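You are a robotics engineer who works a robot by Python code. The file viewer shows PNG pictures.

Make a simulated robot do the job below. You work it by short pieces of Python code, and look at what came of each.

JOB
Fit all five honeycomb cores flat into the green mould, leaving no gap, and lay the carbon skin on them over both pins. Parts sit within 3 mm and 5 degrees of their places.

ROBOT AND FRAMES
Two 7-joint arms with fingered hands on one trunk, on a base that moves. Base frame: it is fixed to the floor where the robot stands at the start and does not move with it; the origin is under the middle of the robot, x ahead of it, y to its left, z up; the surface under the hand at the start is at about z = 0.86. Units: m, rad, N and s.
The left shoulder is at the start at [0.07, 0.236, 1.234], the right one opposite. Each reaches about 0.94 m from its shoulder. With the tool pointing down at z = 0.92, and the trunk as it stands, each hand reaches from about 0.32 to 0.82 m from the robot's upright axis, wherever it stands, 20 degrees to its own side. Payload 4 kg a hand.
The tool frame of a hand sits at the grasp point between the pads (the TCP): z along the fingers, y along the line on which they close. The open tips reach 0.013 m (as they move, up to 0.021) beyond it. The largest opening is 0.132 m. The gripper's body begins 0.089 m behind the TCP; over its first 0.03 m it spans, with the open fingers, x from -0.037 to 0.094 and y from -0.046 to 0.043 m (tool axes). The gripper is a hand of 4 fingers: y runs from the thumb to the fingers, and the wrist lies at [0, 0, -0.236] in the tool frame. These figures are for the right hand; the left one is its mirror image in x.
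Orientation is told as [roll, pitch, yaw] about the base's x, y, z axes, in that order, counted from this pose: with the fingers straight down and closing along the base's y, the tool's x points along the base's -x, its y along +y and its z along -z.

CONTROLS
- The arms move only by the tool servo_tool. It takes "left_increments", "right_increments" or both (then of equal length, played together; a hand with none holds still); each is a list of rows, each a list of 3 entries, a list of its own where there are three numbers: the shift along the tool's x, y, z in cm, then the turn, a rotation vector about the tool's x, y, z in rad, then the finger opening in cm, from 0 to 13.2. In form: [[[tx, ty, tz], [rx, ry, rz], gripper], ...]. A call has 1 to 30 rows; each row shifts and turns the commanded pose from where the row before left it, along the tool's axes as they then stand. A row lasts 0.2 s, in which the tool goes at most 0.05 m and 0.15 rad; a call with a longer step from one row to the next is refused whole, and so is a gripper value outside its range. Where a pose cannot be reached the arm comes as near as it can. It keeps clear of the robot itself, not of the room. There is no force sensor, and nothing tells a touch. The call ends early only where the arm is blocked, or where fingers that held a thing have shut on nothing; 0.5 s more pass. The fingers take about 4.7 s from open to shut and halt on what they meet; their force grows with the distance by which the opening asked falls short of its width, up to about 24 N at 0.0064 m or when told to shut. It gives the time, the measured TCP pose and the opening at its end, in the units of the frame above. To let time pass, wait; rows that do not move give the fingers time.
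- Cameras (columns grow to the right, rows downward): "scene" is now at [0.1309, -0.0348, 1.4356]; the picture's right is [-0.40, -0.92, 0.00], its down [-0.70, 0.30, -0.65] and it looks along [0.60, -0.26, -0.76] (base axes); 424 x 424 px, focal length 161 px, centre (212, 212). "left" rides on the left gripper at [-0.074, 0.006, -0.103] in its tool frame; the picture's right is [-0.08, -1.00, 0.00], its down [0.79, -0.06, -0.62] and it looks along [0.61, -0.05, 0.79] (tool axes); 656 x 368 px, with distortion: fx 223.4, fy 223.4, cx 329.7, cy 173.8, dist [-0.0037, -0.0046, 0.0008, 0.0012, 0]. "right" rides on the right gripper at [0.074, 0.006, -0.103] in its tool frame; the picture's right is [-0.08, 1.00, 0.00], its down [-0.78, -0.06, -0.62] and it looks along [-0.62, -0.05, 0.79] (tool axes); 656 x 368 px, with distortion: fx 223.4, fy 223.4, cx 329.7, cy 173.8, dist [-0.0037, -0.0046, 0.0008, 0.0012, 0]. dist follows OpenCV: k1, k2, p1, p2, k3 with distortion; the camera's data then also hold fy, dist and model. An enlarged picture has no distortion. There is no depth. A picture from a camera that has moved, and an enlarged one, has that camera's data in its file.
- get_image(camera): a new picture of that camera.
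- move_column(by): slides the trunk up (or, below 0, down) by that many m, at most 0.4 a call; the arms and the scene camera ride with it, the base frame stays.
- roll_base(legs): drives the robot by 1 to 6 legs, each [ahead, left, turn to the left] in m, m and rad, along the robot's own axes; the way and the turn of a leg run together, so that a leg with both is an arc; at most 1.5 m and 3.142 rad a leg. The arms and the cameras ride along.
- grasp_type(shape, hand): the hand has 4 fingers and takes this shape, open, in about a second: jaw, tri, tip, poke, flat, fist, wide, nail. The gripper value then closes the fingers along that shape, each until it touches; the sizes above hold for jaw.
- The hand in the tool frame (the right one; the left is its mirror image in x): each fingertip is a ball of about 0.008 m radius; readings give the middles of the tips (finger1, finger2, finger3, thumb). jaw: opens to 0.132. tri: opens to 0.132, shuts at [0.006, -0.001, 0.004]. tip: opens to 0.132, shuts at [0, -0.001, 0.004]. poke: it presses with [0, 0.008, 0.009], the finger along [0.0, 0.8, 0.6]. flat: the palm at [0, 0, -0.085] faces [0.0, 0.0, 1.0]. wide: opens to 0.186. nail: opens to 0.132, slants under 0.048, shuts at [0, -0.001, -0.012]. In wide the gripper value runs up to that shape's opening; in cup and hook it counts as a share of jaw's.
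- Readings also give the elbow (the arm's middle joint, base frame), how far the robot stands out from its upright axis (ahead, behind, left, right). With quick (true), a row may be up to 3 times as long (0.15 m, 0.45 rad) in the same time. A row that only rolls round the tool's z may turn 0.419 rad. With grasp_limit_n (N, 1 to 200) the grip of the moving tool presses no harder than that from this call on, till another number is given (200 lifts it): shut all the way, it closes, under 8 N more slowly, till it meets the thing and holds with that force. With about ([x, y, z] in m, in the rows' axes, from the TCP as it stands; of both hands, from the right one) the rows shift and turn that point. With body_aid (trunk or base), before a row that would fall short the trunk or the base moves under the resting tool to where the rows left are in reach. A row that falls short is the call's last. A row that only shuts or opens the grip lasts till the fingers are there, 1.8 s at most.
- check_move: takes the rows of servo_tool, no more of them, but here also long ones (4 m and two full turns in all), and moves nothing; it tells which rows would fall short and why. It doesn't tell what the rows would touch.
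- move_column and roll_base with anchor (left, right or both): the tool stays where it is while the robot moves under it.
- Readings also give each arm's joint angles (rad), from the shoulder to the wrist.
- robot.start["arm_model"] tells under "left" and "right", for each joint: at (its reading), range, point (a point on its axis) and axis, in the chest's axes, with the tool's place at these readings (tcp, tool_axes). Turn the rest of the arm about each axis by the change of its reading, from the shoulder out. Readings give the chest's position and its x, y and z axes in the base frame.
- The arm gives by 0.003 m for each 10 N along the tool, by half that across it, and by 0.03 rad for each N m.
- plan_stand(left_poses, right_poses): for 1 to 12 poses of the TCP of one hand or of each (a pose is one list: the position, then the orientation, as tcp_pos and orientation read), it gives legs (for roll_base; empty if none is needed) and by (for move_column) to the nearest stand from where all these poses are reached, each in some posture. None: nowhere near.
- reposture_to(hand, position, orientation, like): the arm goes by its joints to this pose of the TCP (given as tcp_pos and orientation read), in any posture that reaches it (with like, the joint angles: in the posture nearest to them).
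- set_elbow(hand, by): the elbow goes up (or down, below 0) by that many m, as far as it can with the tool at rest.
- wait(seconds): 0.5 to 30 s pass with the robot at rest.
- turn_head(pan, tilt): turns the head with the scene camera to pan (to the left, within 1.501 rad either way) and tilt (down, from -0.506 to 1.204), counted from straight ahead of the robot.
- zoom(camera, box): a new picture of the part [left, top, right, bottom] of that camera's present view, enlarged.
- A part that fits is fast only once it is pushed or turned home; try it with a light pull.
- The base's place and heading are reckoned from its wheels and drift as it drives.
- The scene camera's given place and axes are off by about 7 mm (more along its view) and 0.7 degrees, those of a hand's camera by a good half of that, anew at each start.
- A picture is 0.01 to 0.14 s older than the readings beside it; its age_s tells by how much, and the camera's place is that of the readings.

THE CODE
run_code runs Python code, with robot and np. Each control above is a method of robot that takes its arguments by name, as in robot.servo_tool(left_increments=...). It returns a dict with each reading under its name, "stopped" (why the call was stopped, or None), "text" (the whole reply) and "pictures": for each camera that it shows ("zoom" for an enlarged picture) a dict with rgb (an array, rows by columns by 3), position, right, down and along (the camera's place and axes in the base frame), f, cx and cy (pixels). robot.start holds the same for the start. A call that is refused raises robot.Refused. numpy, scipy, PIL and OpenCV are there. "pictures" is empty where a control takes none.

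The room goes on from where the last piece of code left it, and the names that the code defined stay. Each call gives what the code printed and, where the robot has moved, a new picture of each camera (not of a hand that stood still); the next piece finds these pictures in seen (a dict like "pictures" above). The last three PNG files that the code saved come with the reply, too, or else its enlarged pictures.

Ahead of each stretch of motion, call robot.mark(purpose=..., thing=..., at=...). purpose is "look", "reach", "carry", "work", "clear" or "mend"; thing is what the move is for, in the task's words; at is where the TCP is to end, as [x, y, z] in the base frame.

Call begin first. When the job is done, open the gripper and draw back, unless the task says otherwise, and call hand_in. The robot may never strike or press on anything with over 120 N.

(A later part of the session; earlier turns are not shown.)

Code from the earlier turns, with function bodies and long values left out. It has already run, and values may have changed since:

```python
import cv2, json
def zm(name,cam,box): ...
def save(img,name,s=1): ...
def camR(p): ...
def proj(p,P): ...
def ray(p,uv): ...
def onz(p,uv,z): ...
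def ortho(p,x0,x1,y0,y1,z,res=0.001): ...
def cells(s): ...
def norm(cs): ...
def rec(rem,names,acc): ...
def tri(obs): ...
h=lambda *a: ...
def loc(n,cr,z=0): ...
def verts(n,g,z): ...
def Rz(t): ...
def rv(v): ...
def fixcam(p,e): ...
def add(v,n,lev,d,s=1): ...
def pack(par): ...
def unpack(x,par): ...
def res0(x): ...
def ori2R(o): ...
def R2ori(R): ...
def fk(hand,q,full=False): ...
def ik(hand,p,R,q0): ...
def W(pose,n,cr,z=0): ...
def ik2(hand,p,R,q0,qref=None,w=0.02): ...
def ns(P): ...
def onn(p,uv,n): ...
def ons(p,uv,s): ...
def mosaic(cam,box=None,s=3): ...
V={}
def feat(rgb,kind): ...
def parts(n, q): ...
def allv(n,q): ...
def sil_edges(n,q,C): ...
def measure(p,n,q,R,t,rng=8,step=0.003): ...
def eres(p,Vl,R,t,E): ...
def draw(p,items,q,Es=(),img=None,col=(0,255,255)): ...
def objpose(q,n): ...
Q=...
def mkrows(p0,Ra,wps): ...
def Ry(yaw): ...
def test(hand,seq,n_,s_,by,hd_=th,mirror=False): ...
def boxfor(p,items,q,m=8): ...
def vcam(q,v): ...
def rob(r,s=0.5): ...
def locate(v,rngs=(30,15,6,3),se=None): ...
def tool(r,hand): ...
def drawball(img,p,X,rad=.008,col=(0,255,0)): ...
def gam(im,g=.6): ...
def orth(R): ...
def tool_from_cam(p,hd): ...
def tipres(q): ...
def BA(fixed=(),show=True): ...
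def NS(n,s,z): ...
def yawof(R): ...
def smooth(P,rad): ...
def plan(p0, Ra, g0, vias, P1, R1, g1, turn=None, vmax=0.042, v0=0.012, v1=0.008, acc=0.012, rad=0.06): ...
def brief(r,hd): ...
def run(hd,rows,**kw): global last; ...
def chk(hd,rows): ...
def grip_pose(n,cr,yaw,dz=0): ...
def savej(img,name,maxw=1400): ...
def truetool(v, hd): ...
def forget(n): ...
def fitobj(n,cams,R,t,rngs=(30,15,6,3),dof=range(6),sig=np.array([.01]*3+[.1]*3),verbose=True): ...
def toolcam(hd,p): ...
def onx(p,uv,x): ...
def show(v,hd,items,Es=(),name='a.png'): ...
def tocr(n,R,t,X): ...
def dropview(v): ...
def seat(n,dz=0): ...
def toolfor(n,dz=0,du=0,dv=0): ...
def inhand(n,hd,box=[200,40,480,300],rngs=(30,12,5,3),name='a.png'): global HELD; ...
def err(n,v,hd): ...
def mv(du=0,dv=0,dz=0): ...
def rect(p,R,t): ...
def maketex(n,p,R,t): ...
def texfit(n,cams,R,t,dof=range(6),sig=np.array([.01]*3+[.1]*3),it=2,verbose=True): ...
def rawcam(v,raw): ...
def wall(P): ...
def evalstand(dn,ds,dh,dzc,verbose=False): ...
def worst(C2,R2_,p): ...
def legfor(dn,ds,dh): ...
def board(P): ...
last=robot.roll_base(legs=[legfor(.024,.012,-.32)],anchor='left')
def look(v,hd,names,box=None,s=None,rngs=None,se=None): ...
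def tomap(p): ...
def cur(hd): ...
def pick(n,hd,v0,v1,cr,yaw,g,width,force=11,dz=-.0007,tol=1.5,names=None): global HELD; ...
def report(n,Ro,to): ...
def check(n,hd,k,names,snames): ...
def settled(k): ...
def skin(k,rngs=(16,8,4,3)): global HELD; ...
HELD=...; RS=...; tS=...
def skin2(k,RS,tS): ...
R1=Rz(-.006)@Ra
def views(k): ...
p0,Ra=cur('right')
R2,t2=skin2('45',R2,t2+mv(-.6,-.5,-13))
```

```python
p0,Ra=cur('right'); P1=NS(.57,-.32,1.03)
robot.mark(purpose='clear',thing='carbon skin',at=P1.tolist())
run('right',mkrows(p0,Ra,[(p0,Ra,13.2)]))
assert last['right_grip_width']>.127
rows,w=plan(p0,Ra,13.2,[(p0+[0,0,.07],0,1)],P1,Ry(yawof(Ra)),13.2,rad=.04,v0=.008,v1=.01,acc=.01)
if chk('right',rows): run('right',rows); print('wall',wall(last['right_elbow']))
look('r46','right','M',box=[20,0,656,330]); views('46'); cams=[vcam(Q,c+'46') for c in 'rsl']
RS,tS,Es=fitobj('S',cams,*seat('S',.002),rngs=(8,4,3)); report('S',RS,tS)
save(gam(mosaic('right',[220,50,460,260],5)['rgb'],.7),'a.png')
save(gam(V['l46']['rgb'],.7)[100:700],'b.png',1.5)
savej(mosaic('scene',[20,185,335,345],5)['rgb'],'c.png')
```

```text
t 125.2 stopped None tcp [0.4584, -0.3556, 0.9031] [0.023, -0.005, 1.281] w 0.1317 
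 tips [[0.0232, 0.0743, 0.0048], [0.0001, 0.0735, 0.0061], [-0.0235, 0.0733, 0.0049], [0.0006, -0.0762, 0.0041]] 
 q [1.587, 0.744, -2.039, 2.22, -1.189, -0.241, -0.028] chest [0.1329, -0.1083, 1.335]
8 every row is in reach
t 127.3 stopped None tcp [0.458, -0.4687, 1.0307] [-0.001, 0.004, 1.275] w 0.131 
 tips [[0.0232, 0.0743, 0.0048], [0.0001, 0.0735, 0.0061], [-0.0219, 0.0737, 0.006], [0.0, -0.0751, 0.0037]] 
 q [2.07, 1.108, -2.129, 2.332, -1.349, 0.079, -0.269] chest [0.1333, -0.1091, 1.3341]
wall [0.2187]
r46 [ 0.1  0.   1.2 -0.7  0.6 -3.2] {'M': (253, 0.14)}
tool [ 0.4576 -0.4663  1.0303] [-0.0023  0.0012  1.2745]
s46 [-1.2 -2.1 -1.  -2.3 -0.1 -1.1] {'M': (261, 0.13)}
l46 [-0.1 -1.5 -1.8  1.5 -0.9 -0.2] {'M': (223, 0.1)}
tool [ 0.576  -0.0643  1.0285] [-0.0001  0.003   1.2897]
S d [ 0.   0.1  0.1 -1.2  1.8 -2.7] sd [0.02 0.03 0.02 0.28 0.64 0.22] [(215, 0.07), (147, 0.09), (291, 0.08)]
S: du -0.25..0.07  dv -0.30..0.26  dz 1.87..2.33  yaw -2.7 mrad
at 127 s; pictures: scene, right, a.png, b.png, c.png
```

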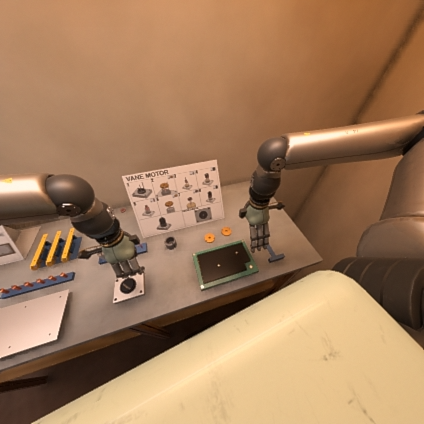

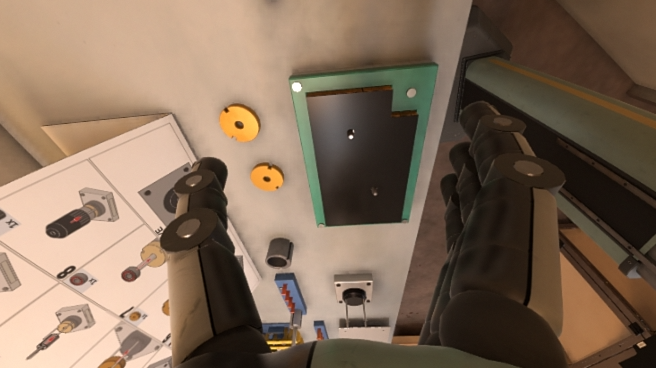

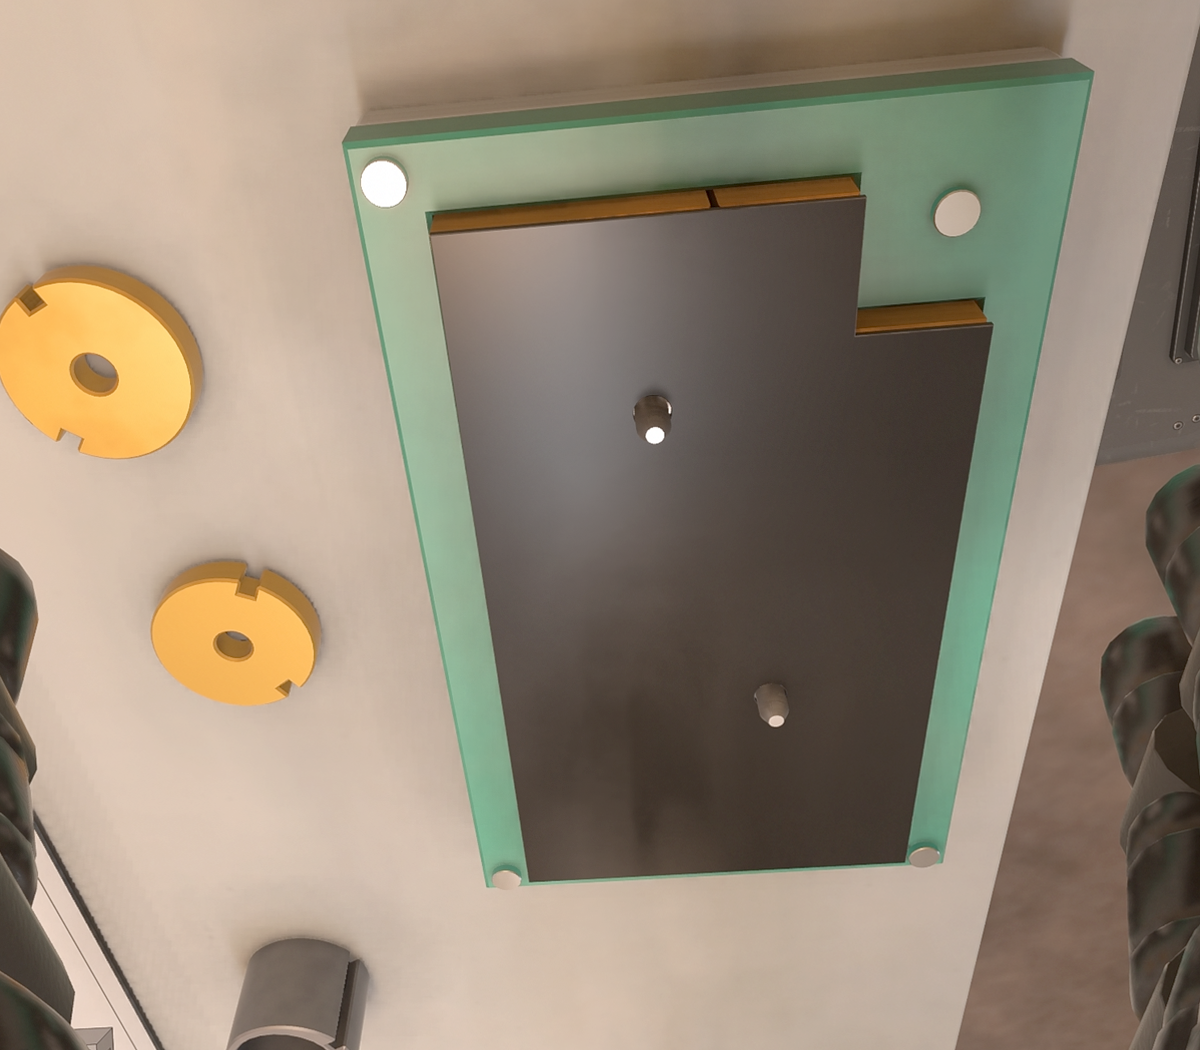

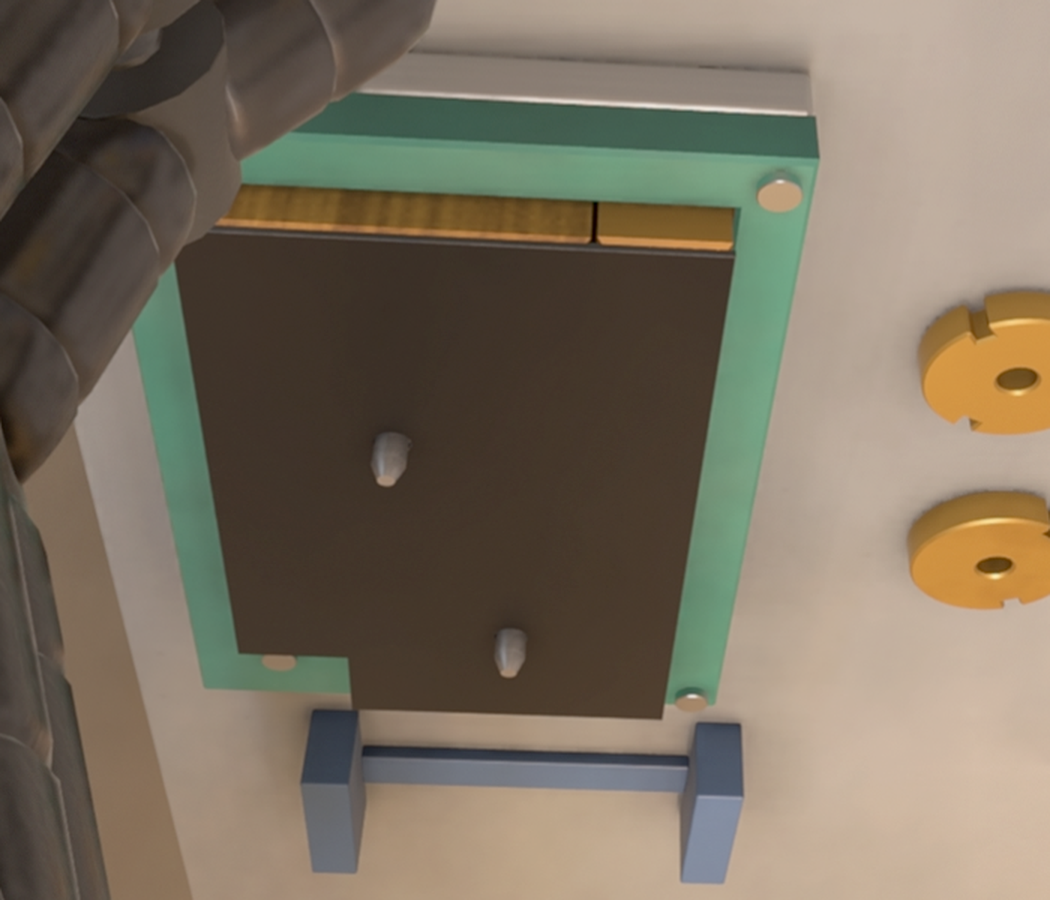

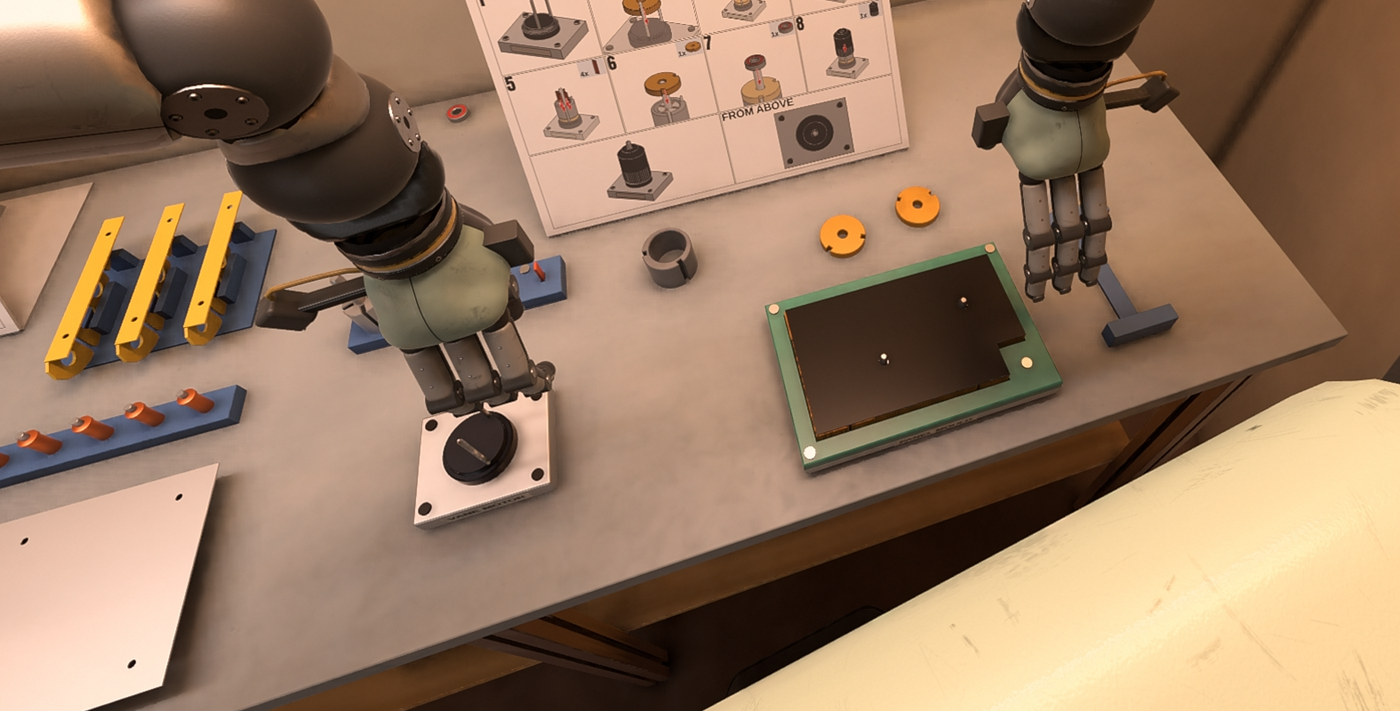

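Request:
hand_in()

```text
Handed in.
```

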